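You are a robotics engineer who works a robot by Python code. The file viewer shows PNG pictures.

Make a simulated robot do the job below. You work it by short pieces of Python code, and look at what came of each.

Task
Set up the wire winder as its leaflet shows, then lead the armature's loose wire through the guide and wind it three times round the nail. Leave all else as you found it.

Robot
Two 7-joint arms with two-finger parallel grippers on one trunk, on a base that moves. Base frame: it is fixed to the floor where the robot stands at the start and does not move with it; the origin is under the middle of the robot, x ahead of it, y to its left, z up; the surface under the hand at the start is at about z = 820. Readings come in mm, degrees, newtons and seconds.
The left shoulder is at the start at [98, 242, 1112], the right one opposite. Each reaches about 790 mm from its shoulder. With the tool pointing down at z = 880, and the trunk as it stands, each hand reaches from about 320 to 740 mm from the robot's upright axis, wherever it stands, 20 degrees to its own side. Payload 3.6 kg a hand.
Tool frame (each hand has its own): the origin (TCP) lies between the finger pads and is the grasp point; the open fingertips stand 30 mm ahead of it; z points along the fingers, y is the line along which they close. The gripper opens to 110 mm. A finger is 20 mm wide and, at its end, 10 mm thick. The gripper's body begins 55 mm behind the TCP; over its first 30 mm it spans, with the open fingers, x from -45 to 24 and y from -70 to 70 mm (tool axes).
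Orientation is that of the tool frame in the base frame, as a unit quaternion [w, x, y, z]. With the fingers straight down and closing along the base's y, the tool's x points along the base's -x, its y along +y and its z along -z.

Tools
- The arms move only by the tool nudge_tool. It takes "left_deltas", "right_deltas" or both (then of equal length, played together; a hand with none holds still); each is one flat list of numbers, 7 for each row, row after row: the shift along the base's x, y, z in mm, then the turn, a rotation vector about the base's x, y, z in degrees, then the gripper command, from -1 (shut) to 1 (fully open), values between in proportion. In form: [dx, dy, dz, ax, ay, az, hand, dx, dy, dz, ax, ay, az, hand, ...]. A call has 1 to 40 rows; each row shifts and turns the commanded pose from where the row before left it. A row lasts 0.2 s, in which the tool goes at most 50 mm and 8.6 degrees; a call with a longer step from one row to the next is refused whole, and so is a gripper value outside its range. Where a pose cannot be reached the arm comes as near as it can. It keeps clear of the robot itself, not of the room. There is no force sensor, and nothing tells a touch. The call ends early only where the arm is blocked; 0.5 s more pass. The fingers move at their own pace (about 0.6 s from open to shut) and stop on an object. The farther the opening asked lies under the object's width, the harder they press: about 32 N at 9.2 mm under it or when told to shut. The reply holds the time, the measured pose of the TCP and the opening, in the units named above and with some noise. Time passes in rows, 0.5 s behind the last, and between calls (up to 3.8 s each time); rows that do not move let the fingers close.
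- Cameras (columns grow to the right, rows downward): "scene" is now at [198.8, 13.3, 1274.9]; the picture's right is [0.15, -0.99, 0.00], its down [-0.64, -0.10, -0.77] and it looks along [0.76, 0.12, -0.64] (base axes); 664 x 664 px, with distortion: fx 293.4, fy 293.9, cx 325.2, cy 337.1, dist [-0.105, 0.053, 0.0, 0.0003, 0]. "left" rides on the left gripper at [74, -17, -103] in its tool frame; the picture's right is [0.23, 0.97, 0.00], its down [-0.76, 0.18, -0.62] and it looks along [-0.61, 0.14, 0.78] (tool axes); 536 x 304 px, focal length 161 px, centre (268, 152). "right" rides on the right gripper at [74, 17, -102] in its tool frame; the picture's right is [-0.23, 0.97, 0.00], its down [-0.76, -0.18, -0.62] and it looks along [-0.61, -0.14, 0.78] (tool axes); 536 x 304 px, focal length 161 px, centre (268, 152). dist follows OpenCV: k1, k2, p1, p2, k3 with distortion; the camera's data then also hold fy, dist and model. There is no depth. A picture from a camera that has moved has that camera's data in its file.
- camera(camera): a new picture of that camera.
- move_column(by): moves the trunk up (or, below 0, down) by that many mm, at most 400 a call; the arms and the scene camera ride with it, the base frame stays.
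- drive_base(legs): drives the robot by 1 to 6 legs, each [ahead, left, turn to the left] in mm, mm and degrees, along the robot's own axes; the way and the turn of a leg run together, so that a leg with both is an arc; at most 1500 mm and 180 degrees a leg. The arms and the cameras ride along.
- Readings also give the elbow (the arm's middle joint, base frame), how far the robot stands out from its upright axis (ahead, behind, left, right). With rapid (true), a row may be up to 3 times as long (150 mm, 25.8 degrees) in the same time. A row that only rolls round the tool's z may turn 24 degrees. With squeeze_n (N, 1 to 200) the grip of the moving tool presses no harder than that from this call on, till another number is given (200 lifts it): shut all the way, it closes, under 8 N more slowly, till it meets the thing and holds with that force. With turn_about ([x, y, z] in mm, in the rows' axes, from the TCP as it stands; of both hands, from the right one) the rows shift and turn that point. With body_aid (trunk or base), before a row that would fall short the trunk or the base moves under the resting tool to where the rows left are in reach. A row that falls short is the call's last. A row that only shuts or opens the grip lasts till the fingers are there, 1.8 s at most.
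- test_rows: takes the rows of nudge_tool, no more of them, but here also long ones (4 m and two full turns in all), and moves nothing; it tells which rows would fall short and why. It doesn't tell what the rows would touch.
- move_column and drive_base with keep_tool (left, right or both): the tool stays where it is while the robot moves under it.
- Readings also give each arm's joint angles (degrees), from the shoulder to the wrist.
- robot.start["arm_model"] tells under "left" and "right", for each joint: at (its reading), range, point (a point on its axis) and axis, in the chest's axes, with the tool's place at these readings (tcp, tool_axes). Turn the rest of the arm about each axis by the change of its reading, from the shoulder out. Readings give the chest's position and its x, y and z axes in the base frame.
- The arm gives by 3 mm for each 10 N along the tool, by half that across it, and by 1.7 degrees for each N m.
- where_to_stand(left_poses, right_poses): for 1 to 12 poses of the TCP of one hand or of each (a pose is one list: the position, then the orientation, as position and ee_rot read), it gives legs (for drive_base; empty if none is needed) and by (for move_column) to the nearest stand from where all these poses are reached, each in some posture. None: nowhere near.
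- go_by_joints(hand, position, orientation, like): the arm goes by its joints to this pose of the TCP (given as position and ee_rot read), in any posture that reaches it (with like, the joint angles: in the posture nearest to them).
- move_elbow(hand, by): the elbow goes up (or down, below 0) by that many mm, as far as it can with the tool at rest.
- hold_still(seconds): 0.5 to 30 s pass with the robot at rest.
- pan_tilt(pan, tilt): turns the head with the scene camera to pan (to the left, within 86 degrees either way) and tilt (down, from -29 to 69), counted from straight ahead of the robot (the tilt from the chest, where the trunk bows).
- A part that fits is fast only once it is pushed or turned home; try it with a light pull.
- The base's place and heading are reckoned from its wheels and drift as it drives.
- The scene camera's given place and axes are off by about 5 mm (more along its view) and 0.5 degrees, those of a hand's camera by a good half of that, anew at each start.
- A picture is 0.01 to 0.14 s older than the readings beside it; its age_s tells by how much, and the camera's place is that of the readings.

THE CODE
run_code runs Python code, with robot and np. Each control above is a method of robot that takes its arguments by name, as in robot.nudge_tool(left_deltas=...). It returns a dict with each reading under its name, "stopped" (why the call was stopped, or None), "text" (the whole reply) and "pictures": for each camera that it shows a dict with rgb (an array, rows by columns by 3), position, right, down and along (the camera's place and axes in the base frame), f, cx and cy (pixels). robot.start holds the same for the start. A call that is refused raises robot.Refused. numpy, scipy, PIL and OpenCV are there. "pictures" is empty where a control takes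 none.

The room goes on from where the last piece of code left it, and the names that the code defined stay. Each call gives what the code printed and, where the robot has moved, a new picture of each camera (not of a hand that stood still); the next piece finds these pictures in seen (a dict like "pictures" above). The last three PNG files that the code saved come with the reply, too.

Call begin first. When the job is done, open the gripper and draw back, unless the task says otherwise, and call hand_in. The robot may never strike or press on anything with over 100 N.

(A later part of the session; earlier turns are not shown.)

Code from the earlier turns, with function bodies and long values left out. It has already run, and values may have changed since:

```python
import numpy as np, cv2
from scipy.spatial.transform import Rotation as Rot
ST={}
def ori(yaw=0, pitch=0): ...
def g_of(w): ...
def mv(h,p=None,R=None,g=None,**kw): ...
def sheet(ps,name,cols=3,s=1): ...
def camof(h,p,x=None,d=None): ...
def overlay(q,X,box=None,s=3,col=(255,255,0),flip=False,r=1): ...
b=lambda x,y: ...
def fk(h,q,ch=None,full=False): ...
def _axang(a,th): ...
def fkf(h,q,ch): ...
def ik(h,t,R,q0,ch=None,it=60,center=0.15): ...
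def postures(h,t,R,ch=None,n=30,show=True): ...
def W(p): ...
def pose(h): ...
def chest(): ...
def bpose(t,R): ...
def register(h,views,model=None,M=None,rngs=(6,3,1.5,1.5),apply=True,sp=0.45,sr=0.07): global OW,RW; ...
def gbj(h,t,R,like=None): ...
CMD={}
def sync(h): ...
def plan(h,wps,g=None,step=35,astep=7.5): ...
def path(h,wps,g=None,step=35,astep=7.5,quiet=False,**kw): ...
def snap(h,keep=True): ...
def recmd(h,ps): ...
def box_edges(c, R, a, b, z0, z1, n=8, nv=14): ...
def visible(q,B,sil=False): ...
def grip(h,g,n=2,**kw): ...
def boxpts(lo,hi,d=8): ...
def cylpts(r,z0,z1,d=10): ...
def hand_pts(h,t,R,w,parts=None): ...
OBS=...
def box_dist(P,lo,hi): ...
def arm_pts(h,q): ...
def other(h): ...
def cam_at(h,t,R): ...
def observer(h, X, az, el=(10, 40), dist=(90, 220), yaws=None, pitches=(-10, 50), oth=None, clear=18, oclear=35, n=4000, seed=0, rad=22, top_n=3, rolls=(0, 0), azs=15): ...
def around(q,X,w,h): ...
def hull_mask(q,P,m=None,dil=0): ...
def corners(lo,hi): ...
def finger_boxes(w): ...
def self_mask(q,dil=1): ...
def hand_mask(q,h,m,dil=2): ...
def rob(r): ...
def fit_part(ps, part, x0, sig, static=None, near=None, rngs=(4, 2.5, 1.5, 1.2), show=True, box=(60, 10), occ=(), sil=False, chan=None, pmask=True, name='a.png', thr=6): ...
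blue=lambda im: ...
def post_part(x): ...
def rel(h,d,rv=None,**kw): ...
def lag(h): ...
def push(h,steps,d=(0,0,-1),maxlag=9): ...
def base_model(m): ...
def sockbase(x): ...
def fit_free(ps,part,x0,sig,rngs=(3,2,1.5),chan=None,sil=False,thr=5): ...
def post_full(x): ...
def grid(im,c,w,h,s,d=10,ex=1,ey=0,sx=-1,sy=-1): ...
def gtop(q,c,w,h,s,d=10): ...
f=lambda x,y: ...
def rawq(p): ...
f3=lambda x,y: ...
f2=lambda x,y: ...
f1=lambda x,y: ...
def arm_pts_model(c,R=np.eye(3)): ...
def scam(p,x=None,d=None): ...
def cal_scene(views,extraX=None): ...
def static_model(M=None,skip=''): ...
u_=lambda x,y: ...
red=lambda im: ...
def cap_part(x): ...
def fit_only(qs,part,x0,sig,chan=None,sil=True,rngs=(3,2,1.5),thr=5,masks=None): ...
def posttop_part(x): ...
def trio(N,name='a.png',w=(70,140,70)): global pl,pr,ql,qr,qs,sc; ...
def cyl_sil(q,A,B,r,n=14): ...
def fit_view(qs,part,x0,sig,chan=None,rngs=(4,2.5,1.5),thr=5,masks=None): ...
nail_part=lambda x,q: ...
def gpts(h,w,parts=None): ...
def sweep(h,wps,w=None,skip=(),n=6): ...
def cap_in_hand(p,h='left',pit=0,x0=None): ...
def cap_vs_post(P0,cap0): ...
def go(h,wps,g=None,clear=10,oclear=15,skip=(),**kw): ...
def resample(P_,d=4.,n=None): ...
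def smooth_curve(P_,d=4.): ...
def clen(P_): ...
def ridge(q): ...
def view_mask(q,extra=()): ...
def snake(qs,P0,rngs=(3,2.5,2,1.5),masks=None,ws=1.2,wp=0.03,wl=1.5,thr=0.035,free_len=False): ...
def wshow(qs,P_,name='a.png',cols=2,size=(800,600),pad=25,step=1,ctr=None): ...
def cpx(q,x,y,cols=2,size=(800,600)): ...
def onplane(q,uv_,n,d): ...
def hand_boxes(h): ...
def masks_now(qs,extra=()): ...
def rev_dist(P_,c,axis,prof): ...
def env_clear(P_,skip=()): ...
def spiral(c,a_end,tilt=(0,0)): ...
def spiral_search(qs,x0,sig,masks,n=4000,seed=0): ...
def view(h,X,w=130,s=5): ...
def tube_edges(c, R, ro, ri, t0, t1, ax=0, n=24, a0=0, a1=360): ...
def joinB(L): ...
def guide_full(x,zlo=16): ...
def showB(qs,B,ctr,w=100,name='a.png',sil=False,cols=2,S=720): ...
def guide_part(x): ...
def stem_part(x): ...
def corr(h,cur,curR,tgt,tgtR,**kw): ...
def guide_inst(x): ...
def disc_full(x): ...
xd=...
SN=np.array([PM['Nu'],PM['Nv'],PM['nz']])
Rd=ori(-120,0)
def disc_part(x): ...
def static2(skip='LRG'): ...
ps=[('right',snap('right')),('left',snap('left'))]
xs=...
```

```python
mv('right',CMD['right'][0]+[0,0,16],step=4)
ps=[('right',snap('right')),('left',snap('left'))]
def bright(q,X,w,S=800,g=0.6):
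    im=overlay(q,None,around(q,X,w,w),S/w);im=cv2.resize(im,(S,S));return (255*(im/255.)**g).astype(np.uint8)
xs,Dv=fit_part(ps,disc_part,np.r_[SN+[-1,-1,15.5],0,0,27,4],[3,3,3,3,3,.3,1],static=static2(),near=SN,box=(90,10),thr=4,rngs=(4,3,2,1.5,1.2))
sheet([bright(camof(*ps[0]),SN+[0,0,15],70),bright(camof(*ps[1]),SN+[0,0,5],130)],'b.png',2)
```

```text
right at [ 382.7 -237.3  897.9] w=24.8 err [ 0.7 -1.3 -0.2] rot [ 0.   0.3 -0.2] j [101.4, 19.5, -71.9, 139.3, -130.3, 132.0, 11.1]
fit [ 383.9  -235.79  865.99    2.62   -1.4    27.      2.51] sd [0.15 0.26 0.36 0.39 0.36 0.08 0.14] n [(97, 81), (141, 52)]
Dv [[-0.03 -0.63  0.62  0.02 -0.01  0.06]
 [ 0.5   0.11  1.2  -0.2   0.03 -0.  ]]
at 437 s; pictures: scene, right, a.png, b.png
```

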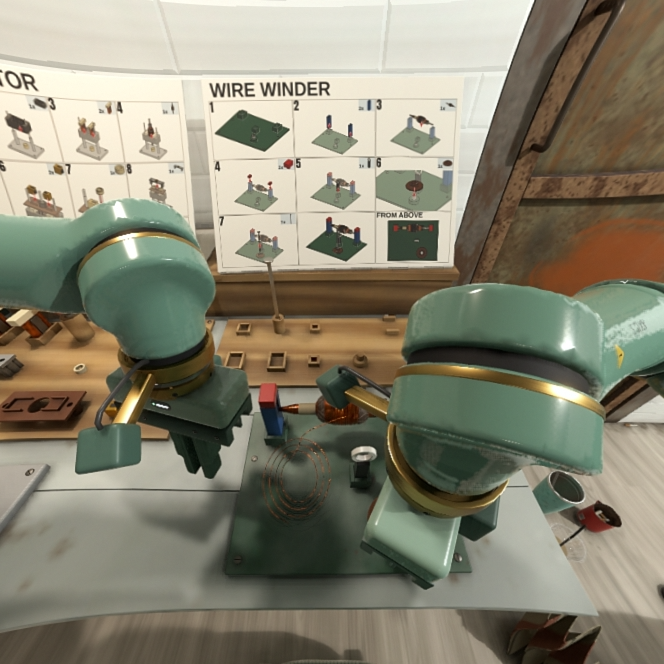

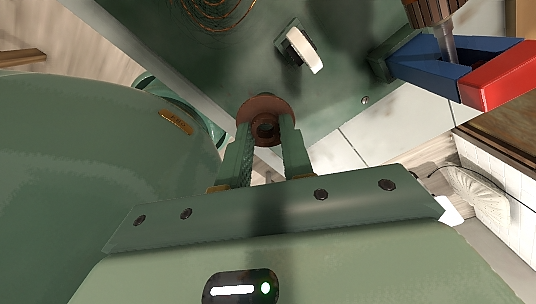

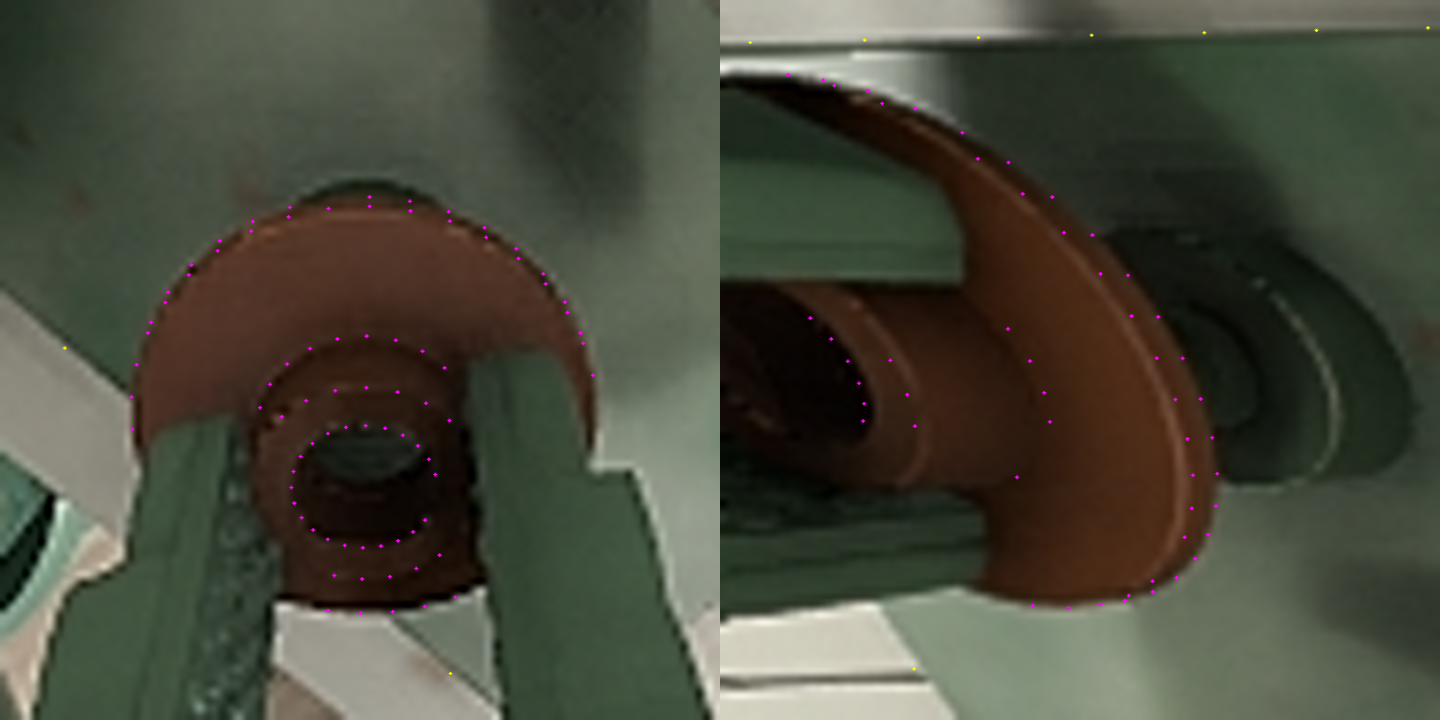

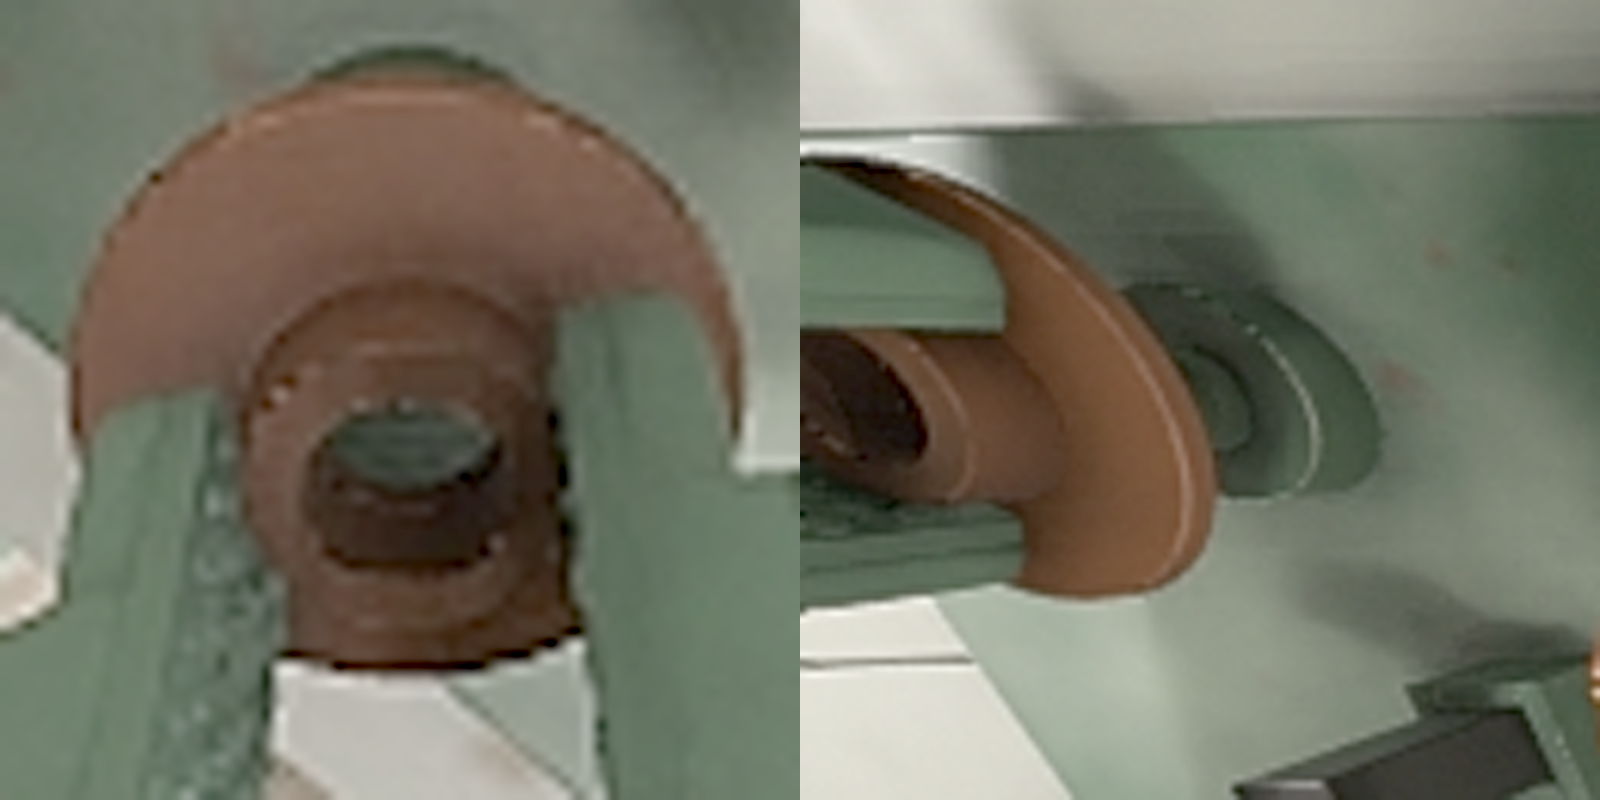

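```python
corr('right',xs[:3],[2.6,-1.4,0],[385.2,-234.0,858.5],[0,0,0],step=4)
ps=[('right',snap('right')),('left',snap('left'))]
xs,Dv=fit_part(ps,disc_part,np.r_[385.2,-234,858.5,0,0,27,2.5],[3,3,3,3,3,.3,.1],static=static2(),near=SN,box=(90,10),thr=4,rngs=(3,2,1.5,1.2))
def disc_sil(x):
    R=Rot.from_rotvec([x[3],x[4],0],degrees=True).as_matrix();return tube_edges(np.array(x[:3]),R,x[5],None,-x[6],0,2,72)
xs2,Dv2=fit_part(ps,disc_sil,np.r_[xs[:5],27,3.5],[3,3,3,1,1,.2,.7],static=static2(),near=SN,box=(90,10),thr=3,rngs=(2,1.5,1.2),sil=True,chan=red,name='b.png')
```

```text
right at [ 384.  -233.6  888.7] w=24.8 err [ 0.  -0.9 -2. ] rot [-0.1 -0.  -0.2] j [101.7, 17.9, -74.7, 137.0, -130.5, 132.4, 10.7]
fit [ 385.   -232.67  857.87   -1.05    0.6    27.08    2.35] sd [0.17 0.28 0.41 0.39 0.44 0.09 0.09] n [(99, 85), (118, 47)]
Dv [[ 0.63  0.91  0.97  0.01  0.02  0.04]
 [ 0.38  0.06 -0.59  0.11  0.03  0.02]]
fit [ 384.94 -232.81  858.16    1.15    0.22   26.96    2.73] sd [0.16 0.29 0.46 0.54 0.41 0.1  0.49] n [(101, 45), (145, 41)]
Dv [[ 0.66  0.8   0.79  0.02  0.04  0.06]
 [ 0.5  -0.37  0.89 -0.17 -0.01  0.02]]
at 438 s; pictures: scene, right, a.png, b.png
```

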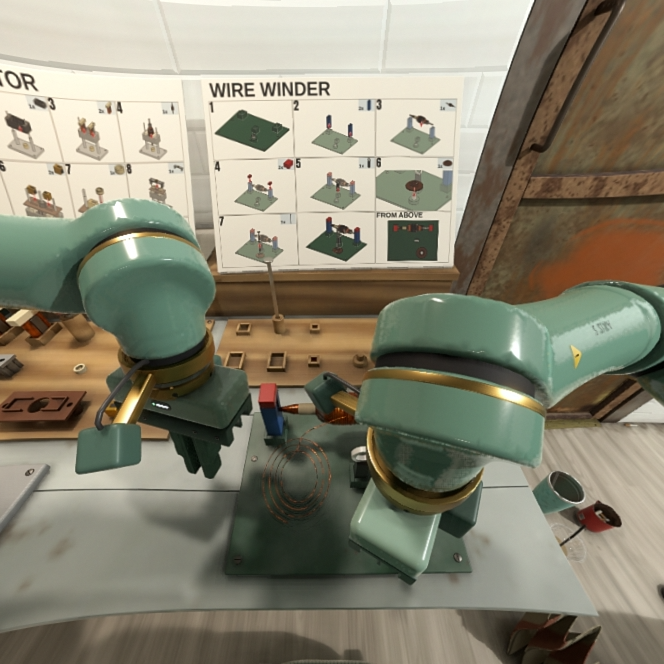

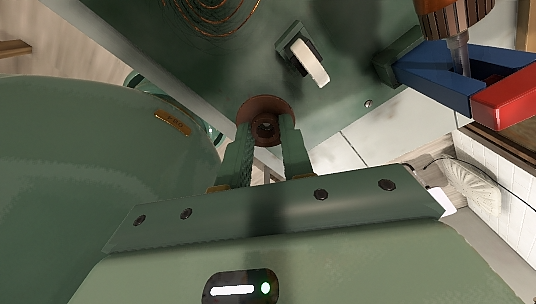

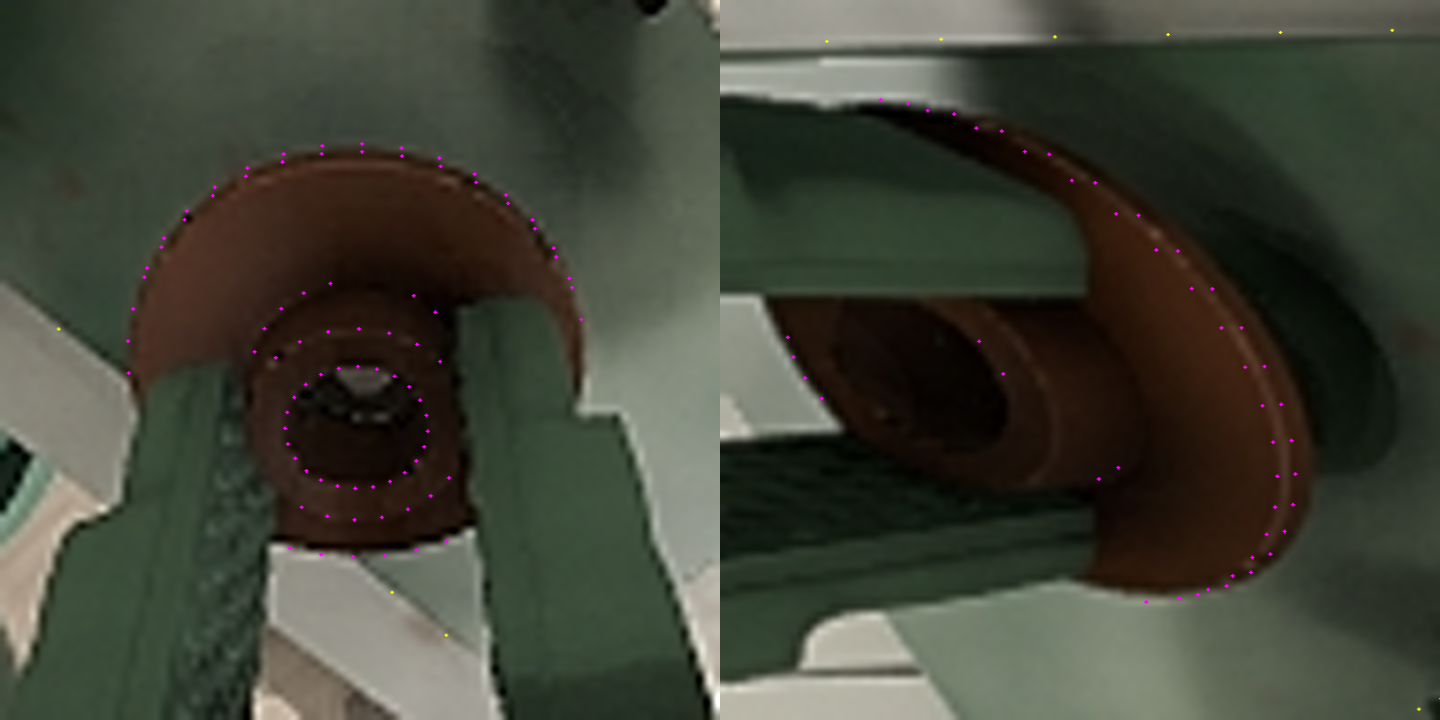

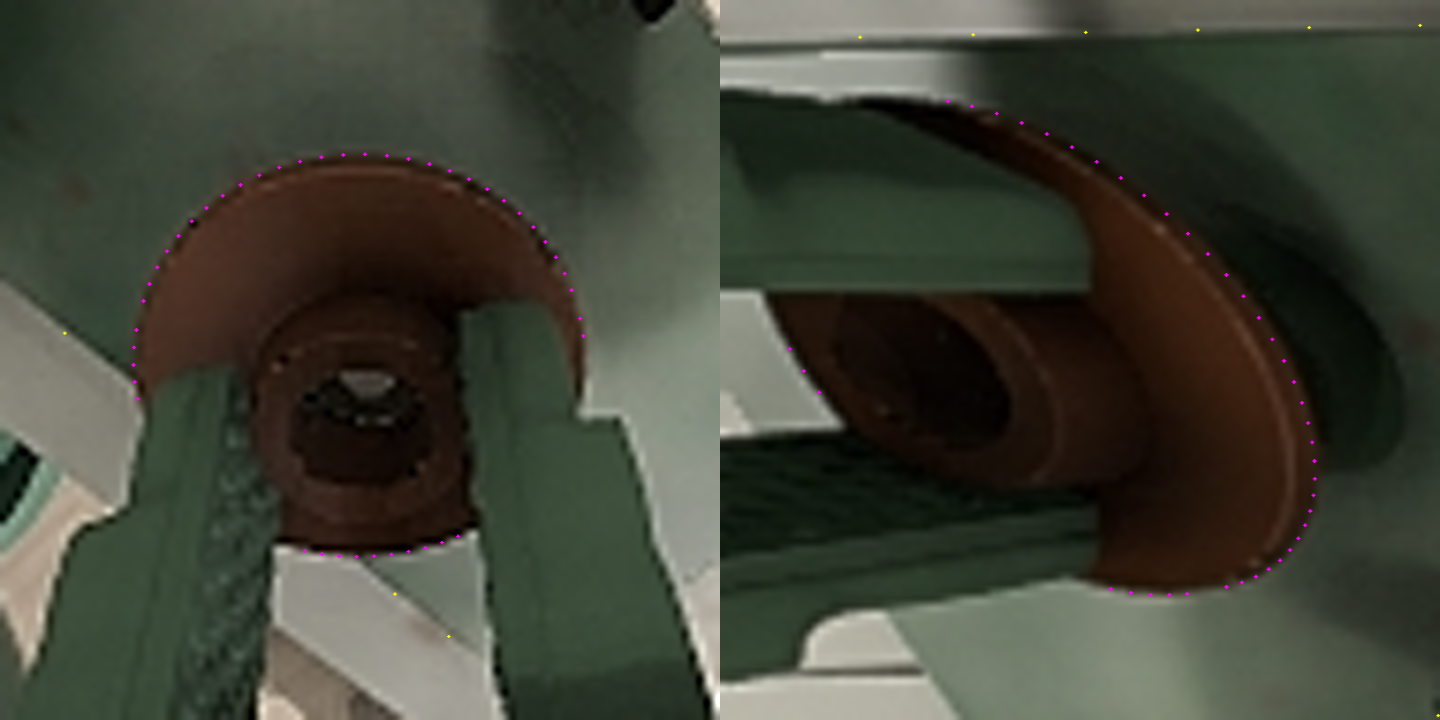

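```python
def fkp(h): return fk(h,ST[h+'_joint angles'])[0]
print(fkp('right'))
rel('right',[0.1,-1.2,-1.5],quiet=True);print(fkp('right'))
ps=[('right',snap('right')),('left',snap('left'))]
xs2,Dv2=fit_part(ps,disc_sil,np.r_[xs2[:3]+[0,-1.2,-1.5],0,0,27,3],[3,3,3,.5,.5,.1,.3],static=static2(),near=SN,box=(90,10),thr=3,rngs=(2,1.5,1.2),sil=True,chan=red,name='b.png')
push('right',[1,1,1,1],maxlag=1.2)
```

```text
[ 383.27 -233.27  891.22]
[ 383.28 -234.52  890.7 ]
fit [ 384.77 -234.06  857.33    0.99    0.03   26.96    2.71] sd [0.15 0.27 0.42 0.32 0.35 0.07 0.25] n [(103, 45), (136, 40)]
Dv [[ 0.5  -1.31  0.97 -0.05  0.03  0.  ]
 [ 0.53 -0.09  0.71 -0.13  0.02  0.  ]]
cmd [ 384.1 -233.9  888.2] lag [-0.3  0.4 -0.2] fkz [ 383.4 -234.3  889.5] w 24.8
cmd [ 384.1 -233.9  887.2] lag [-0.6  0.3  0.6] fkz [ 383.1 -234.5  889.5] w 24.8
cmd [ 384.1 -233.9  886.2] lag [-0.6  0.3  1.5] fkz [ 383.2 -234.6  889.3] w 24.8
at 440 s; pictures: scene, b.png
```

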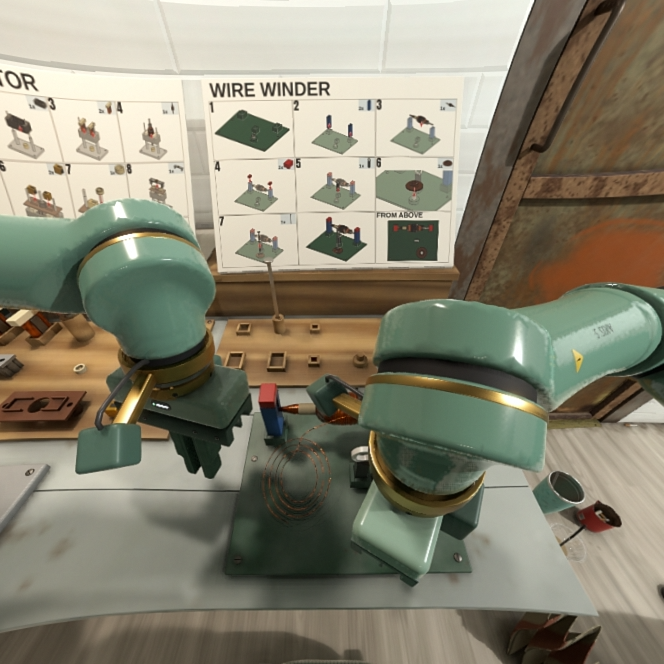

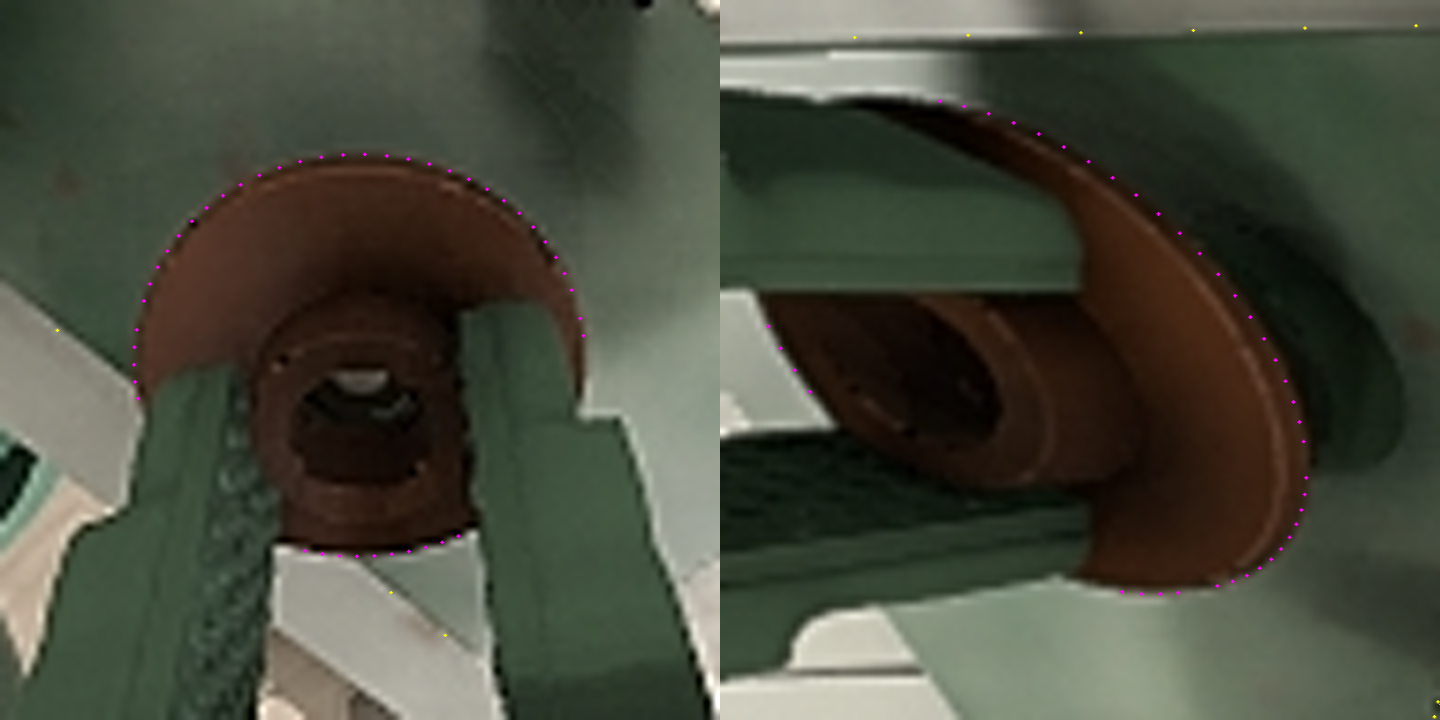

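```python
p=snap('right');q=camof('right',p,None,Dv2[0]);ims=[bright(q,SN,26,600,0.5)]
ex=CMD['right'][1][:,0].copy();ex[2]=0;print(ex)
z0=fkp('right')[2]
for k in range(4):
    rel('right',ex*0.6,quiet=True);f=fkp('right');print(k,f.round(2),lag('right').round(1))
    p=snap('right');q=camof('right',p,None,Dv2[0]);ims.append(bright(q,SN,26,600,0.5))
    if f[2]<z0-0.9: break
sheet(ims,'a.png',3)
```

```text
[0.5  0.87 0.  ]
0 [ 383.87 -234.38  889.36] [-0.2 -0.1  1.5]
1 [ 384.19 -234.44  888.49] [-0.1 -1.4  1.2]
2 [ 383.99 -234.67  888.05] [-0.6 -2.1  0.9]
at 442 s; pictures: scene, a.png
```

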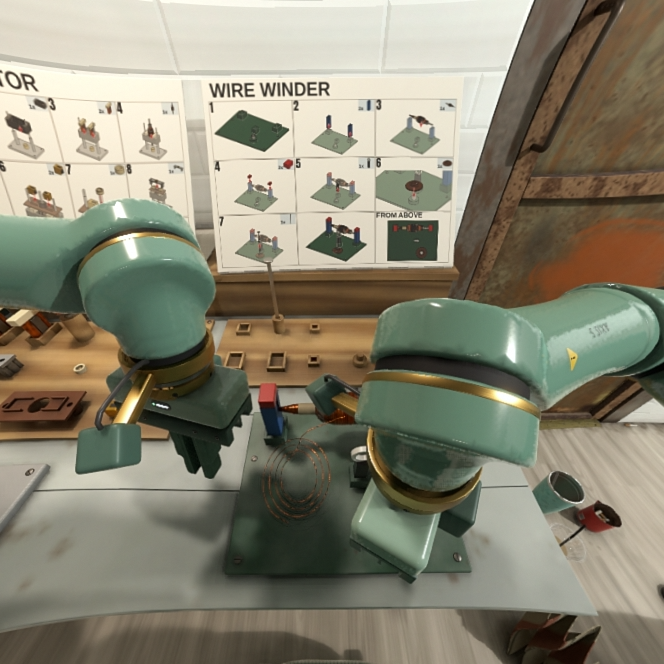

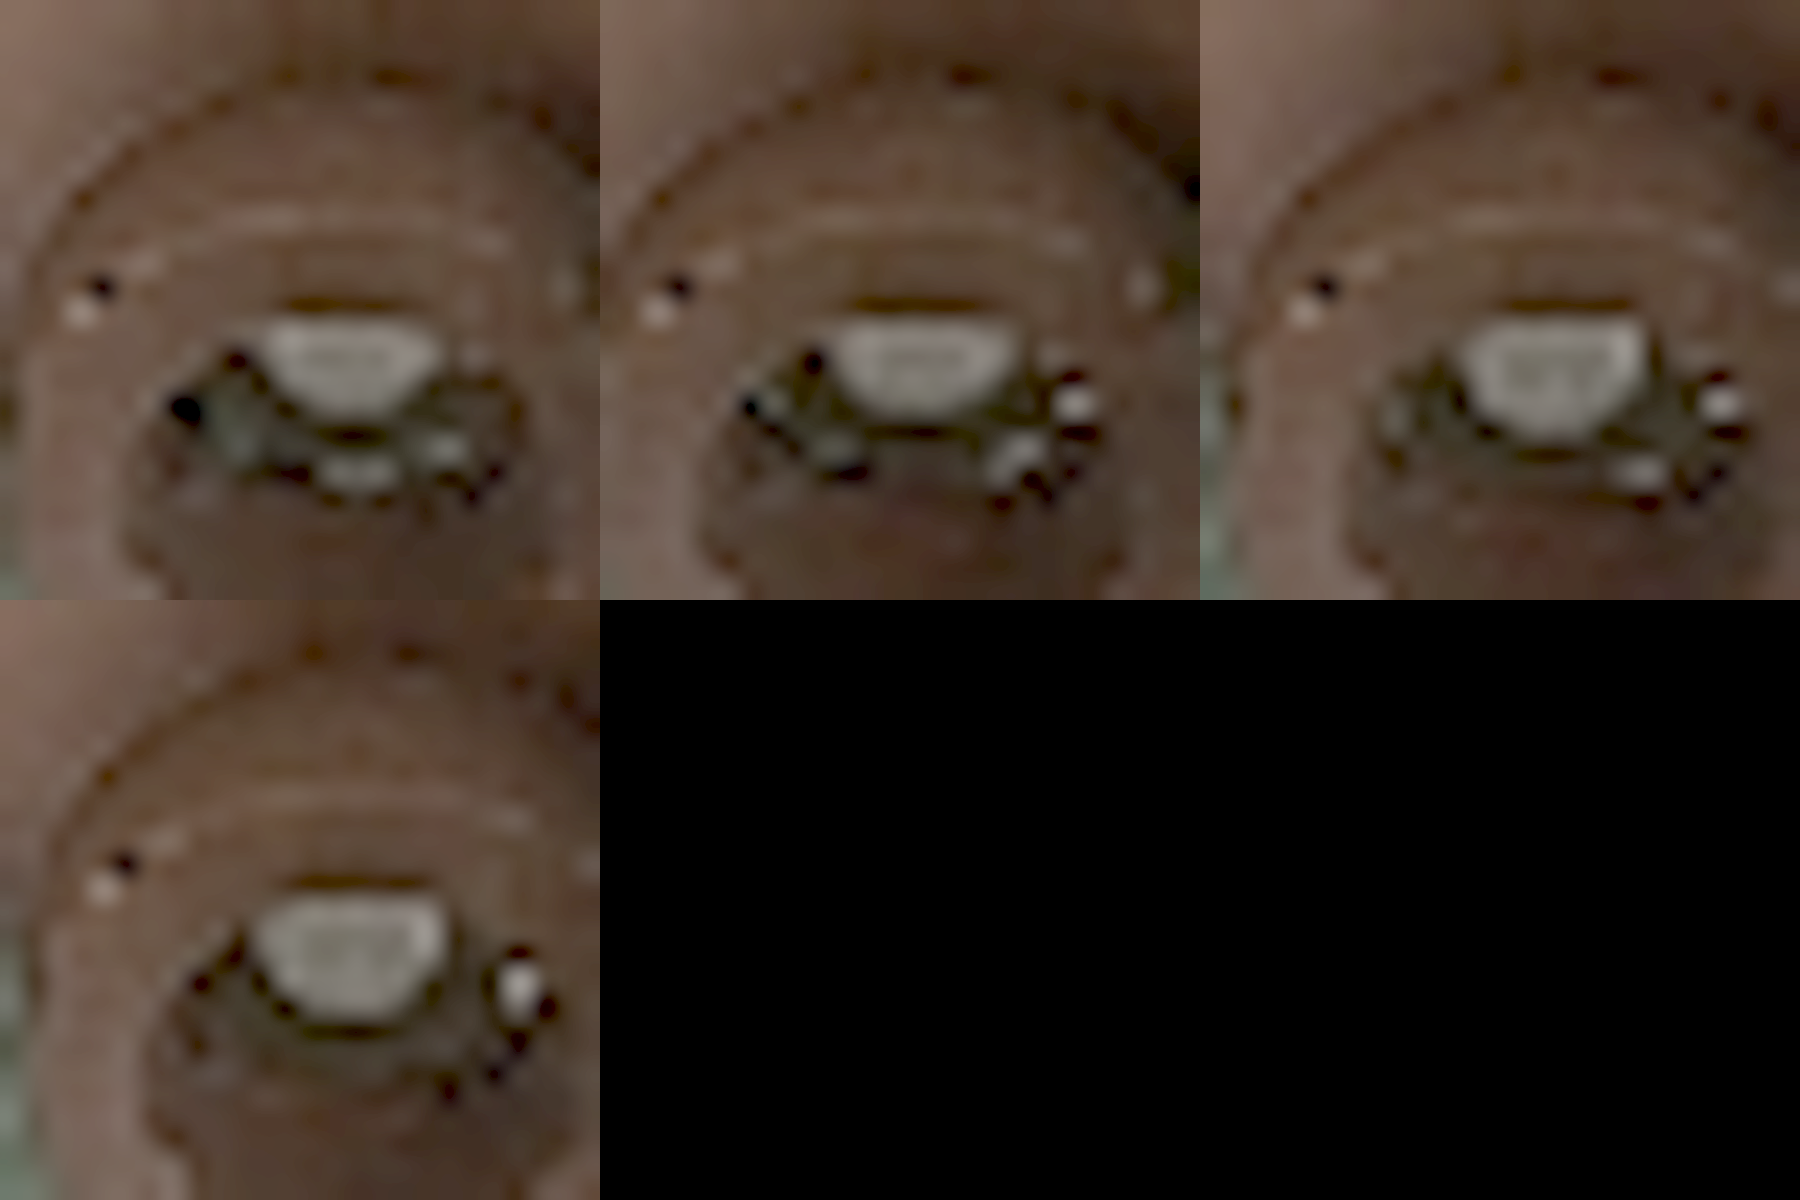

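```python
rel('right',[-0.2,-1.2,0],quiet=True)
push('right',[1.5,2,2,2,2,2,2,2,1.5],maxlag=3.2)
ps=[('right',snap('right')),('left',snap('left'))]
sheet([bright(camof(*ps[0]),SN+[0,0,0],70),bright(camof(*ps[1]),SN+[0,0,-5],130)],'b.png',2)
```

```text
cmd [ 384.8 -233.6  884.7] lag [-0.4 -1.   0.8] fkz [ 384.1 -234.4  886.4] w 24.8
cmd [ 384.8 -233.6  882.7] lag [-0.1 -0.8  2.1] fkz [ 383.9 -234.6  885.2] w 24.8
cmd [ 384.8 -233.6  880.7] lag [-0.2 -1.   1.3] fkz [ 384.2 -234.3  883.3] w 24.8
cmd [ 384.8 -233.6  878.7] lag [-0.1 -1.1  0.9] fkz [ 383.9 -234.4  880.5] w 24.8
cmd [ 384.8 -233.6  876.7] lag [-0.7 -0.7  0.9] fkz [ 384.1 -234.7  878.1] w 24.8
cmd [ 384.8 -233.6  874.7] lag [-0.6 -1.2  0.4] fkz [ 384.1 -234.5  875.8] w 24.8
cmd [ 384.8 -233.6  872.7] lag [-0.6 -1.2  2. ] fkz [ 384.1 -234.6  875.5] w 24.8
cmd [ 384.8 -233.6  870.7] lag [-0.5 -0.8  3.7] fkz [ 383.9 -234.2  875.2] w 24.8
at 447 s; pictures: scene, right, b.png
```

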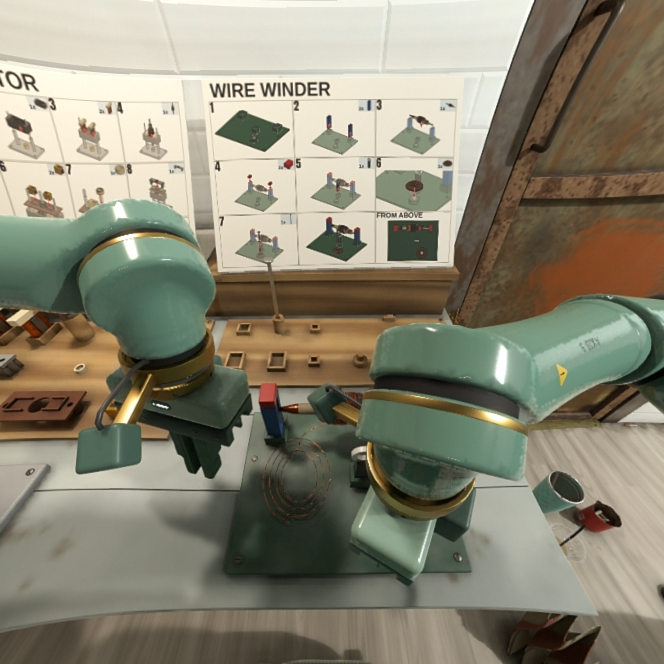

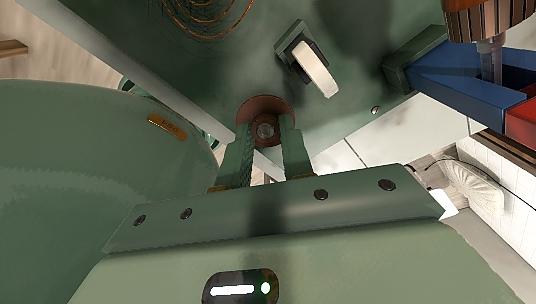

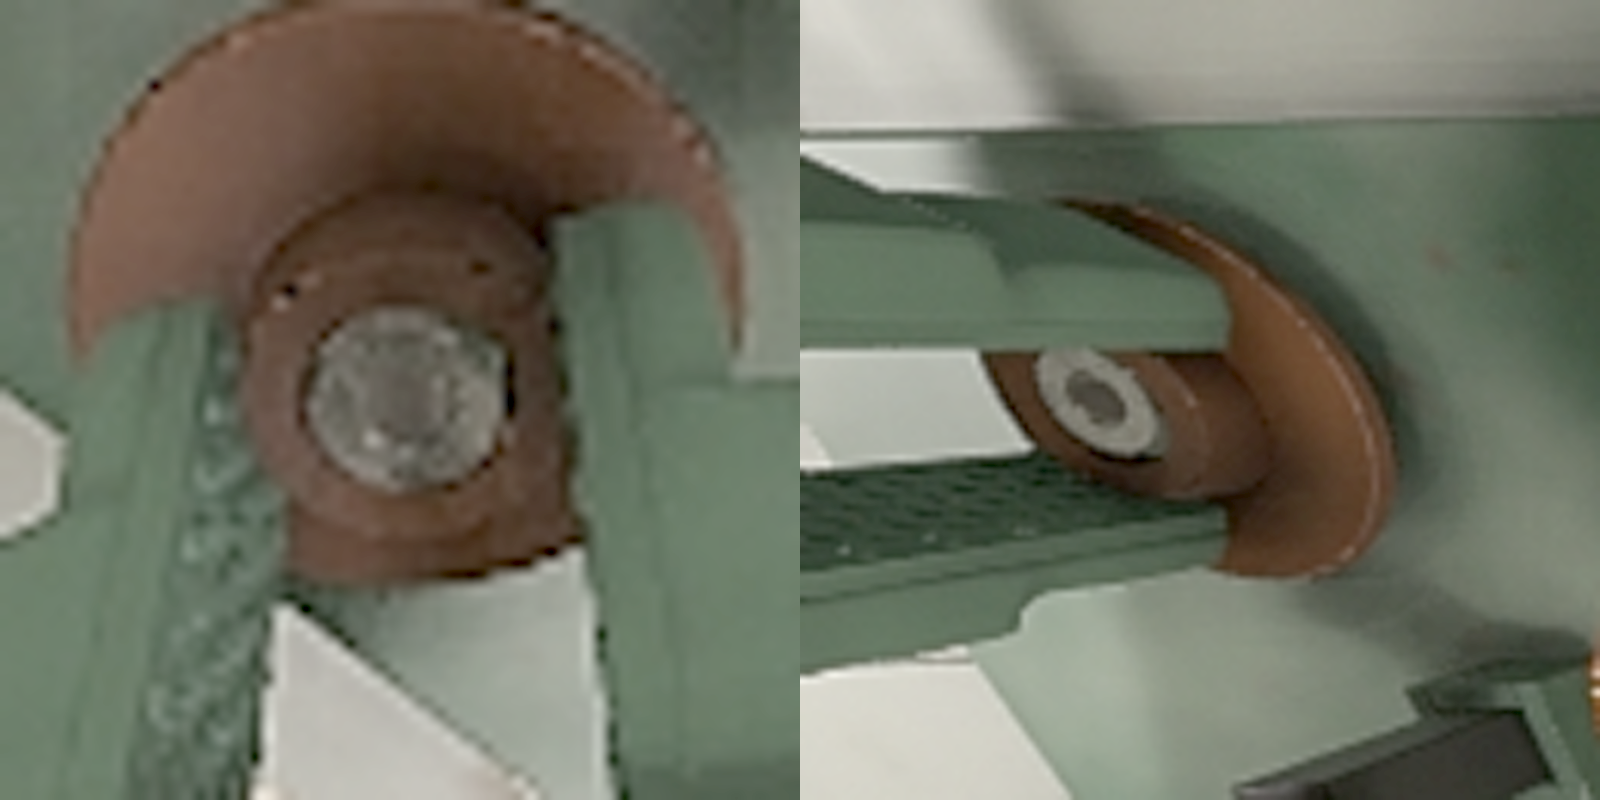

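```python
push('right',[2],maxlag=7)
rel('right',[0,-0.5,6],quiet=True);print(fkp('right'),lag('right'))
push('right',[1.5,1.5],d=(0,0,1),maxlag=3)
push('right',[3,2],maxlag=3)
rel('right',[0,0,1.5],quiet=True)
grip('right',g_of(36),1)
mv('right',CMD['right'][0]+[0,0,45],step=12)
ps=[('right',snap('right')),('left',snap('left'))]
xs2,Dv2=fit_part(ps,disc_sil,np.r_[SN+[0,0,-10.5],0,0,27,3],[3,3,3,1,1,.1,.3],static=static2(),near=SN,box=(90,10),thr=3,rngs=(3,2,1.5,1.2),sil=True,chan=red,name='b.png')
```

```text
cmd [ 384.8 -233.6  868.7] lag [-0.7 -0.9  5.3] fkz [ 383.6 -234.5  874.5] w 24.8
[ 383.54 -235.49  875.84] [-0.5  -0.92  0.71]
cmd [ 384.8 -234.1  876.2] lag [-0.2 -1.4  0. ] fkz [ 383.5 -235.4  876.8] w 24.8
cmd [ 384.8 -234.1  877.7] lag [-0.6 -0.9  0.8] fkz [ 383.7 -234.7  878.8] w 24.8
cmd [ 384.8 -234.1  874.7] lag [-0.4 -0.3  1. ] fkz [ 383.8 -234.9  875.6] w 24.8
cmd [ 384.8 -234.1  872.7] lag [-0.1 -0.7  1.4] fkz [ 383.9 -234.9  874.5] w 24.8
right width 35.9
right at [ 384.4 -236.1  919.9] w=35.9 err [-0.4 -2.1  0.7] rot [ 0.   0.1 -0.2] j [104.7, 17.5, -70.2, 135.7, -126.7, 135.5, 8.8]
fit [ 385.26 -234.21  841.9    -0.21    0.01   27.01    2.9 ] sd [0.13 0.26 0.39 0.37 0.29 0.07 0.27] n [(106, 69), (154, 72)]
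Dv [[ 0.2   0.48  0.5  -0.01 -0.    0.06]
 [ 0.46 -0.23  1.19 -0.18  0.03  0.02]]
at 453 s; pictures: scene, right, b.png
```

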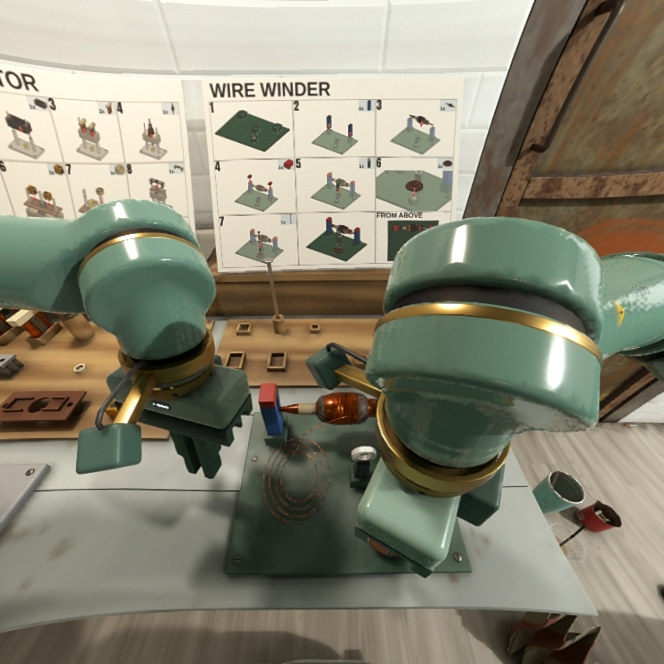

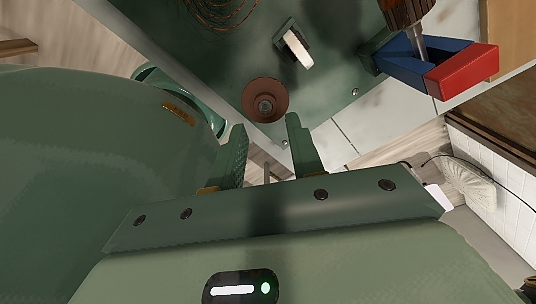

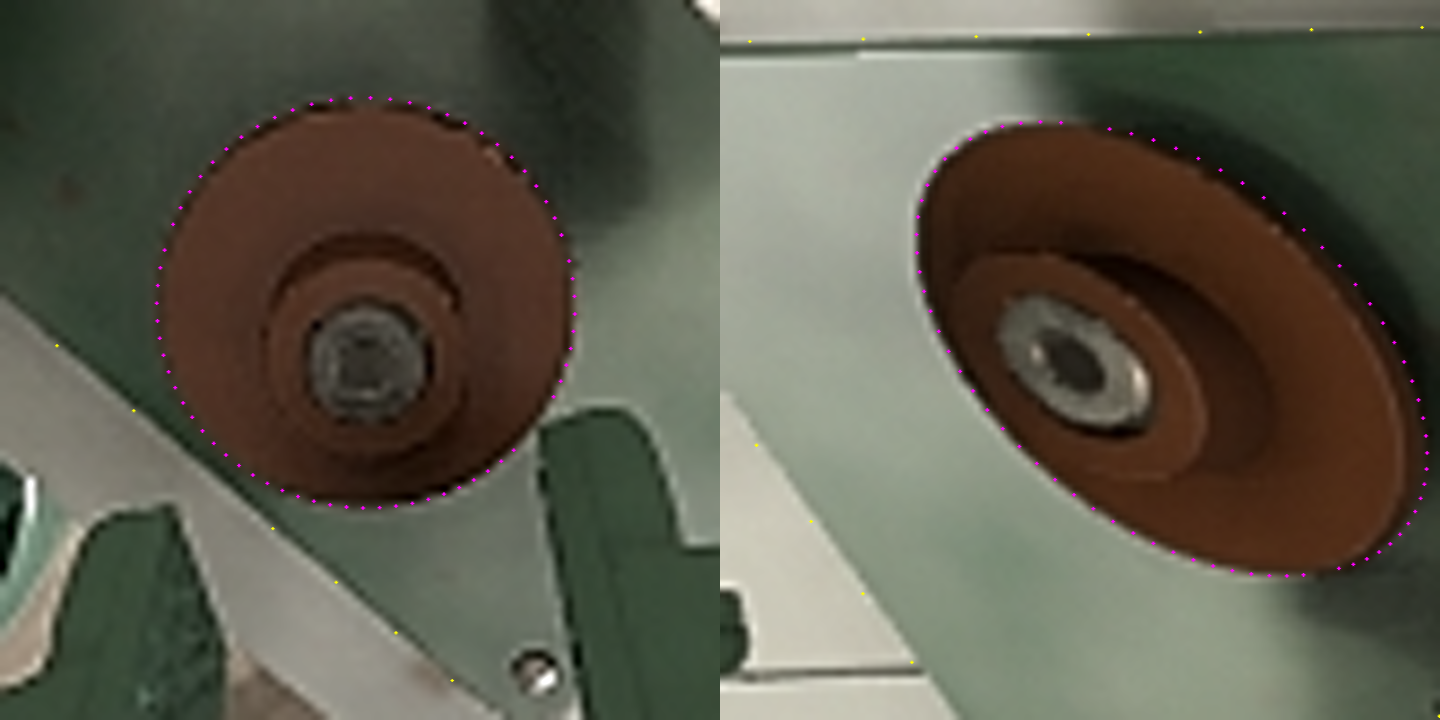

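```python
OBS['boss']=([357,-262,820],[412,-207,842]);OBS['hub']=([372,-247,820],[398,-222,853])
go('right',[([420,-300,985],ori(-90,0)),([460,-400,985],ori(0,0))])
N0=np.array([701.5,-82,915.])
go('left',[([450,-30,985],ori(0,0)),([600,-40,1000],ori(0,15)),([650,-60,950],ori(0,35))],g=g_of(50))
nv=[];ims=[]
v,im=view('left',N0,220,3.3);nv.append(v);ims.append(im)
go('left',[([600,-20,1020],ori(0,0)),([600,-20,1020],ori(90,0)),([600,-20,1020],ori(180,0)),([600,-20,1020],ori(270,0))],astep=20)
go('left',[([690,-30,960],ori(265,35))])
v,im=view('left',N0,220,3.3);nv.append(v);ims.append(im)
sheet(ims,'a.png',2)
```

```text
sweep [(31, 'guide', 46), (51, 'postR', 103)]
right at [ 459.8 -398.9  984.3] w=35.9 err [-0.2  1.1 -0.7] rot [0.1 0.1 0.1] j [128.9, 58.4, -82.7, 131.0, -109.2, 126.3, -149.3]
sweep [(42, 'postL', 230), (44, 'postL', 237), (22, 'tnail', 226)]
left at [648.4 -58.  950.4] w=49.5 err [-1.6  2.   0.4] rot [ 0.2 -0.1  0.2] j [132.7, 33.5, -103.4, 115.0, -134.1, 92.0, -122.4]
sweep [(32, 'tnail', 231), (70, 'tnailh', 226), (74, 'tnailh', 250), (70, 'tnailh', 265)]
Traceback (most recent call last):
  File "code140", line 7, in <module>
    go('left',[([600,-20,1020],ori(0,0)),([600,-20,1020],ori(90,0)),([600,-20,1020],ori(180,0)),([600,-20,1020],ori(270,0))],astep=20)
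    ~~^^^^^^^^^^^^^^^^^^^^^^^^^^^^^^^^^^^^^^^^^^^^^^^^^^^^^^^^^^^^^^^^^^^^^^^^^^^^^^^^^^^^^^^^^^^^^^^^^^^^^^^^^^^^^^^^^^^^^^^^^^^^^^^^
  File "code94", line 8, in go
    return path(h,wps,g,**kw)
  File "code38", line 16, in path
    r=send(h,rows,**kw); CMD[h]=(p,R)
  File "code7", line 19, in send
    r=robot.nudge_tool(**{h+'_deltas':flat(rows[i:i+40])},**kw); upd(r); LAST['r']=r
Refused: row 1 steps farther than a row can; nothing moved
at 459 s; pictures: scene, right, left
```

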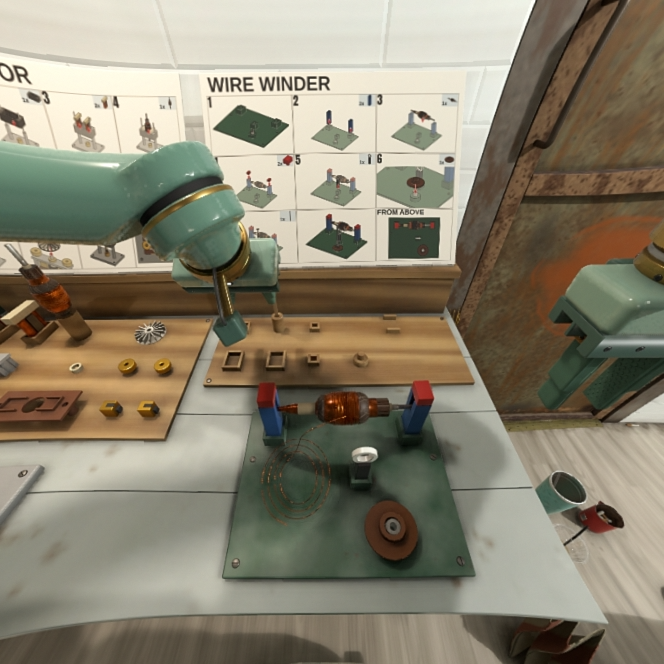

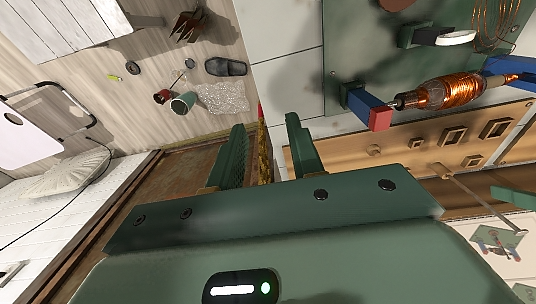

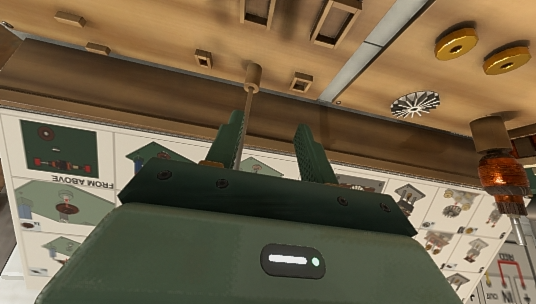

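```python
go('left',[([600,-20,1020],ori(0,0))])
v,im=view('left',N0,220,3.3);nv.append(v);ims.append(im)
go('left',[([600,-20,1020],ori(90,0)),([600,-20,1020],ori(180,0)),([600,-20,1020],ori(262,0))],astep=20)
go('left',[([680,-10,990],ori(262,15))])
v,im=view('left',N0,220,3.3);nv.append(v);ims.append(im)
go('left',[([697,-40,955],ori(262,35))])
v,im=view('left',N0,220,3.3);nv.append(v);ims.append(im)
sheet(ims,'a.png',2)
print(chest())
```

```text
sweep [(32, 'tnail', 231)]
left at [ 598.4  -18.3 1020.5] w=49.5 err [-1.6  1.7  0.5] rot [-0.2 -0.2  0. ] j [140.4, 33.8, -102.6, 95.6, -100.7, 114.4, -157.6]
sweep [(70, 'tnailh', 226), (74, 'tnailh', 250), (70, 'tnailh', 265)]
left at [ 598.5  -17.6 1018.9] w=49.5 err [-1.5  2.4 -1.1] rot [-0.2 -0.1  0.3] j [126.9, 34.4, -82.1, 95.6, -122.5, 134.6, 97.5]
sweep [(39, 'tnailh', 294)]
left at [679.4  -8.6 990.1] w=49.5 err [-0.6  1.4  0.1] rot [-0.   0.   0.2] j [117.3, 32.7, -77.3, 75.7, -117.4, 123.5, 87.0]
sweep [(2, 'kit2b', 343)]
Traceback (most recent call last):
  File "code141", line 6, in <module>
    go('left',[([697,-40,955],ori(262,35))])
    ~~^^^^^^^^^^^^^^^^^^^^^^^^^^^^^^^^^^^^^^
  File "code94", line 5, in go
    if min(x[0] for x in o)<clear or min(x[2] for x in o)<oclear: raise RuntimeError('too close '+str(o))
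                                                                  ^^^^^^^^^^^^^^^^^^^^^^^^^^^^^^^^^^^^^^^
RuntimeError: too close [(2, 'kit2b', 343)]
at 465 s; pictures: scene, left
```

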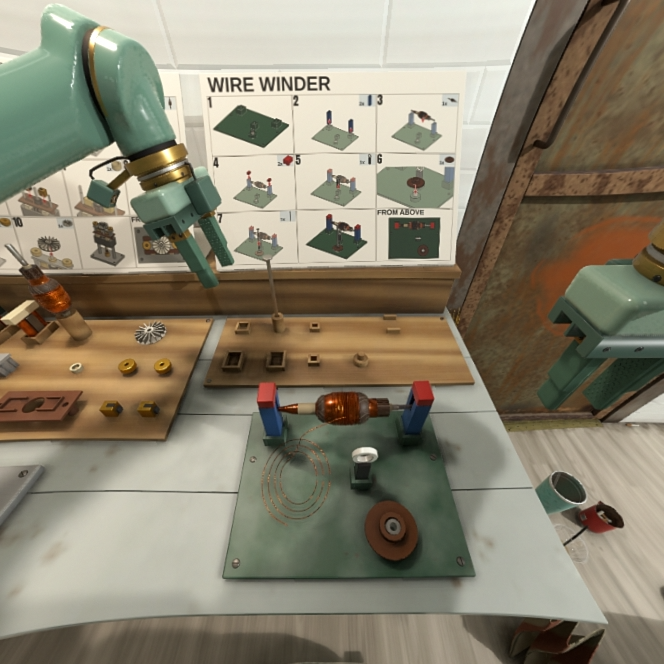

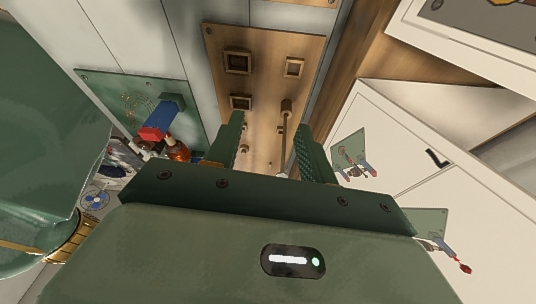

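```python
def nail_axis(x,q):
    # x: u,v at z=870 ; u,v at z=970 ; r
    return cyl_sil(q,[x[0],x[1],870],[x[2],x[3],970],x[4],20)
qs_=[camof(h,p) for h,p in nv]+[camof('right',snap('right'))]
xn=fit_view(qs_,nail_axis,[702.5,-83.1,701.5,-80.7,3],[3,3,3,3,.3],rngs=(3,2,1.5,1.2),thr=3)
ims=[overlay(q,nail_axis(xn,q)[0],around(q,N0,200,200),3.6,col=(255,0,255)) for q in qs_]
sheet([cv2.resize(i,(720,720)) for i in ims],'a.png',2)
```

```text
fit [703.19 -82.59 699.46 -81.84   2.8 ] sd [0.22 0.22 0.2  0.25 0.08] [23, 0, 40, 40] rms 0.38354800839850295
at 465 s; pictures: a.png
```

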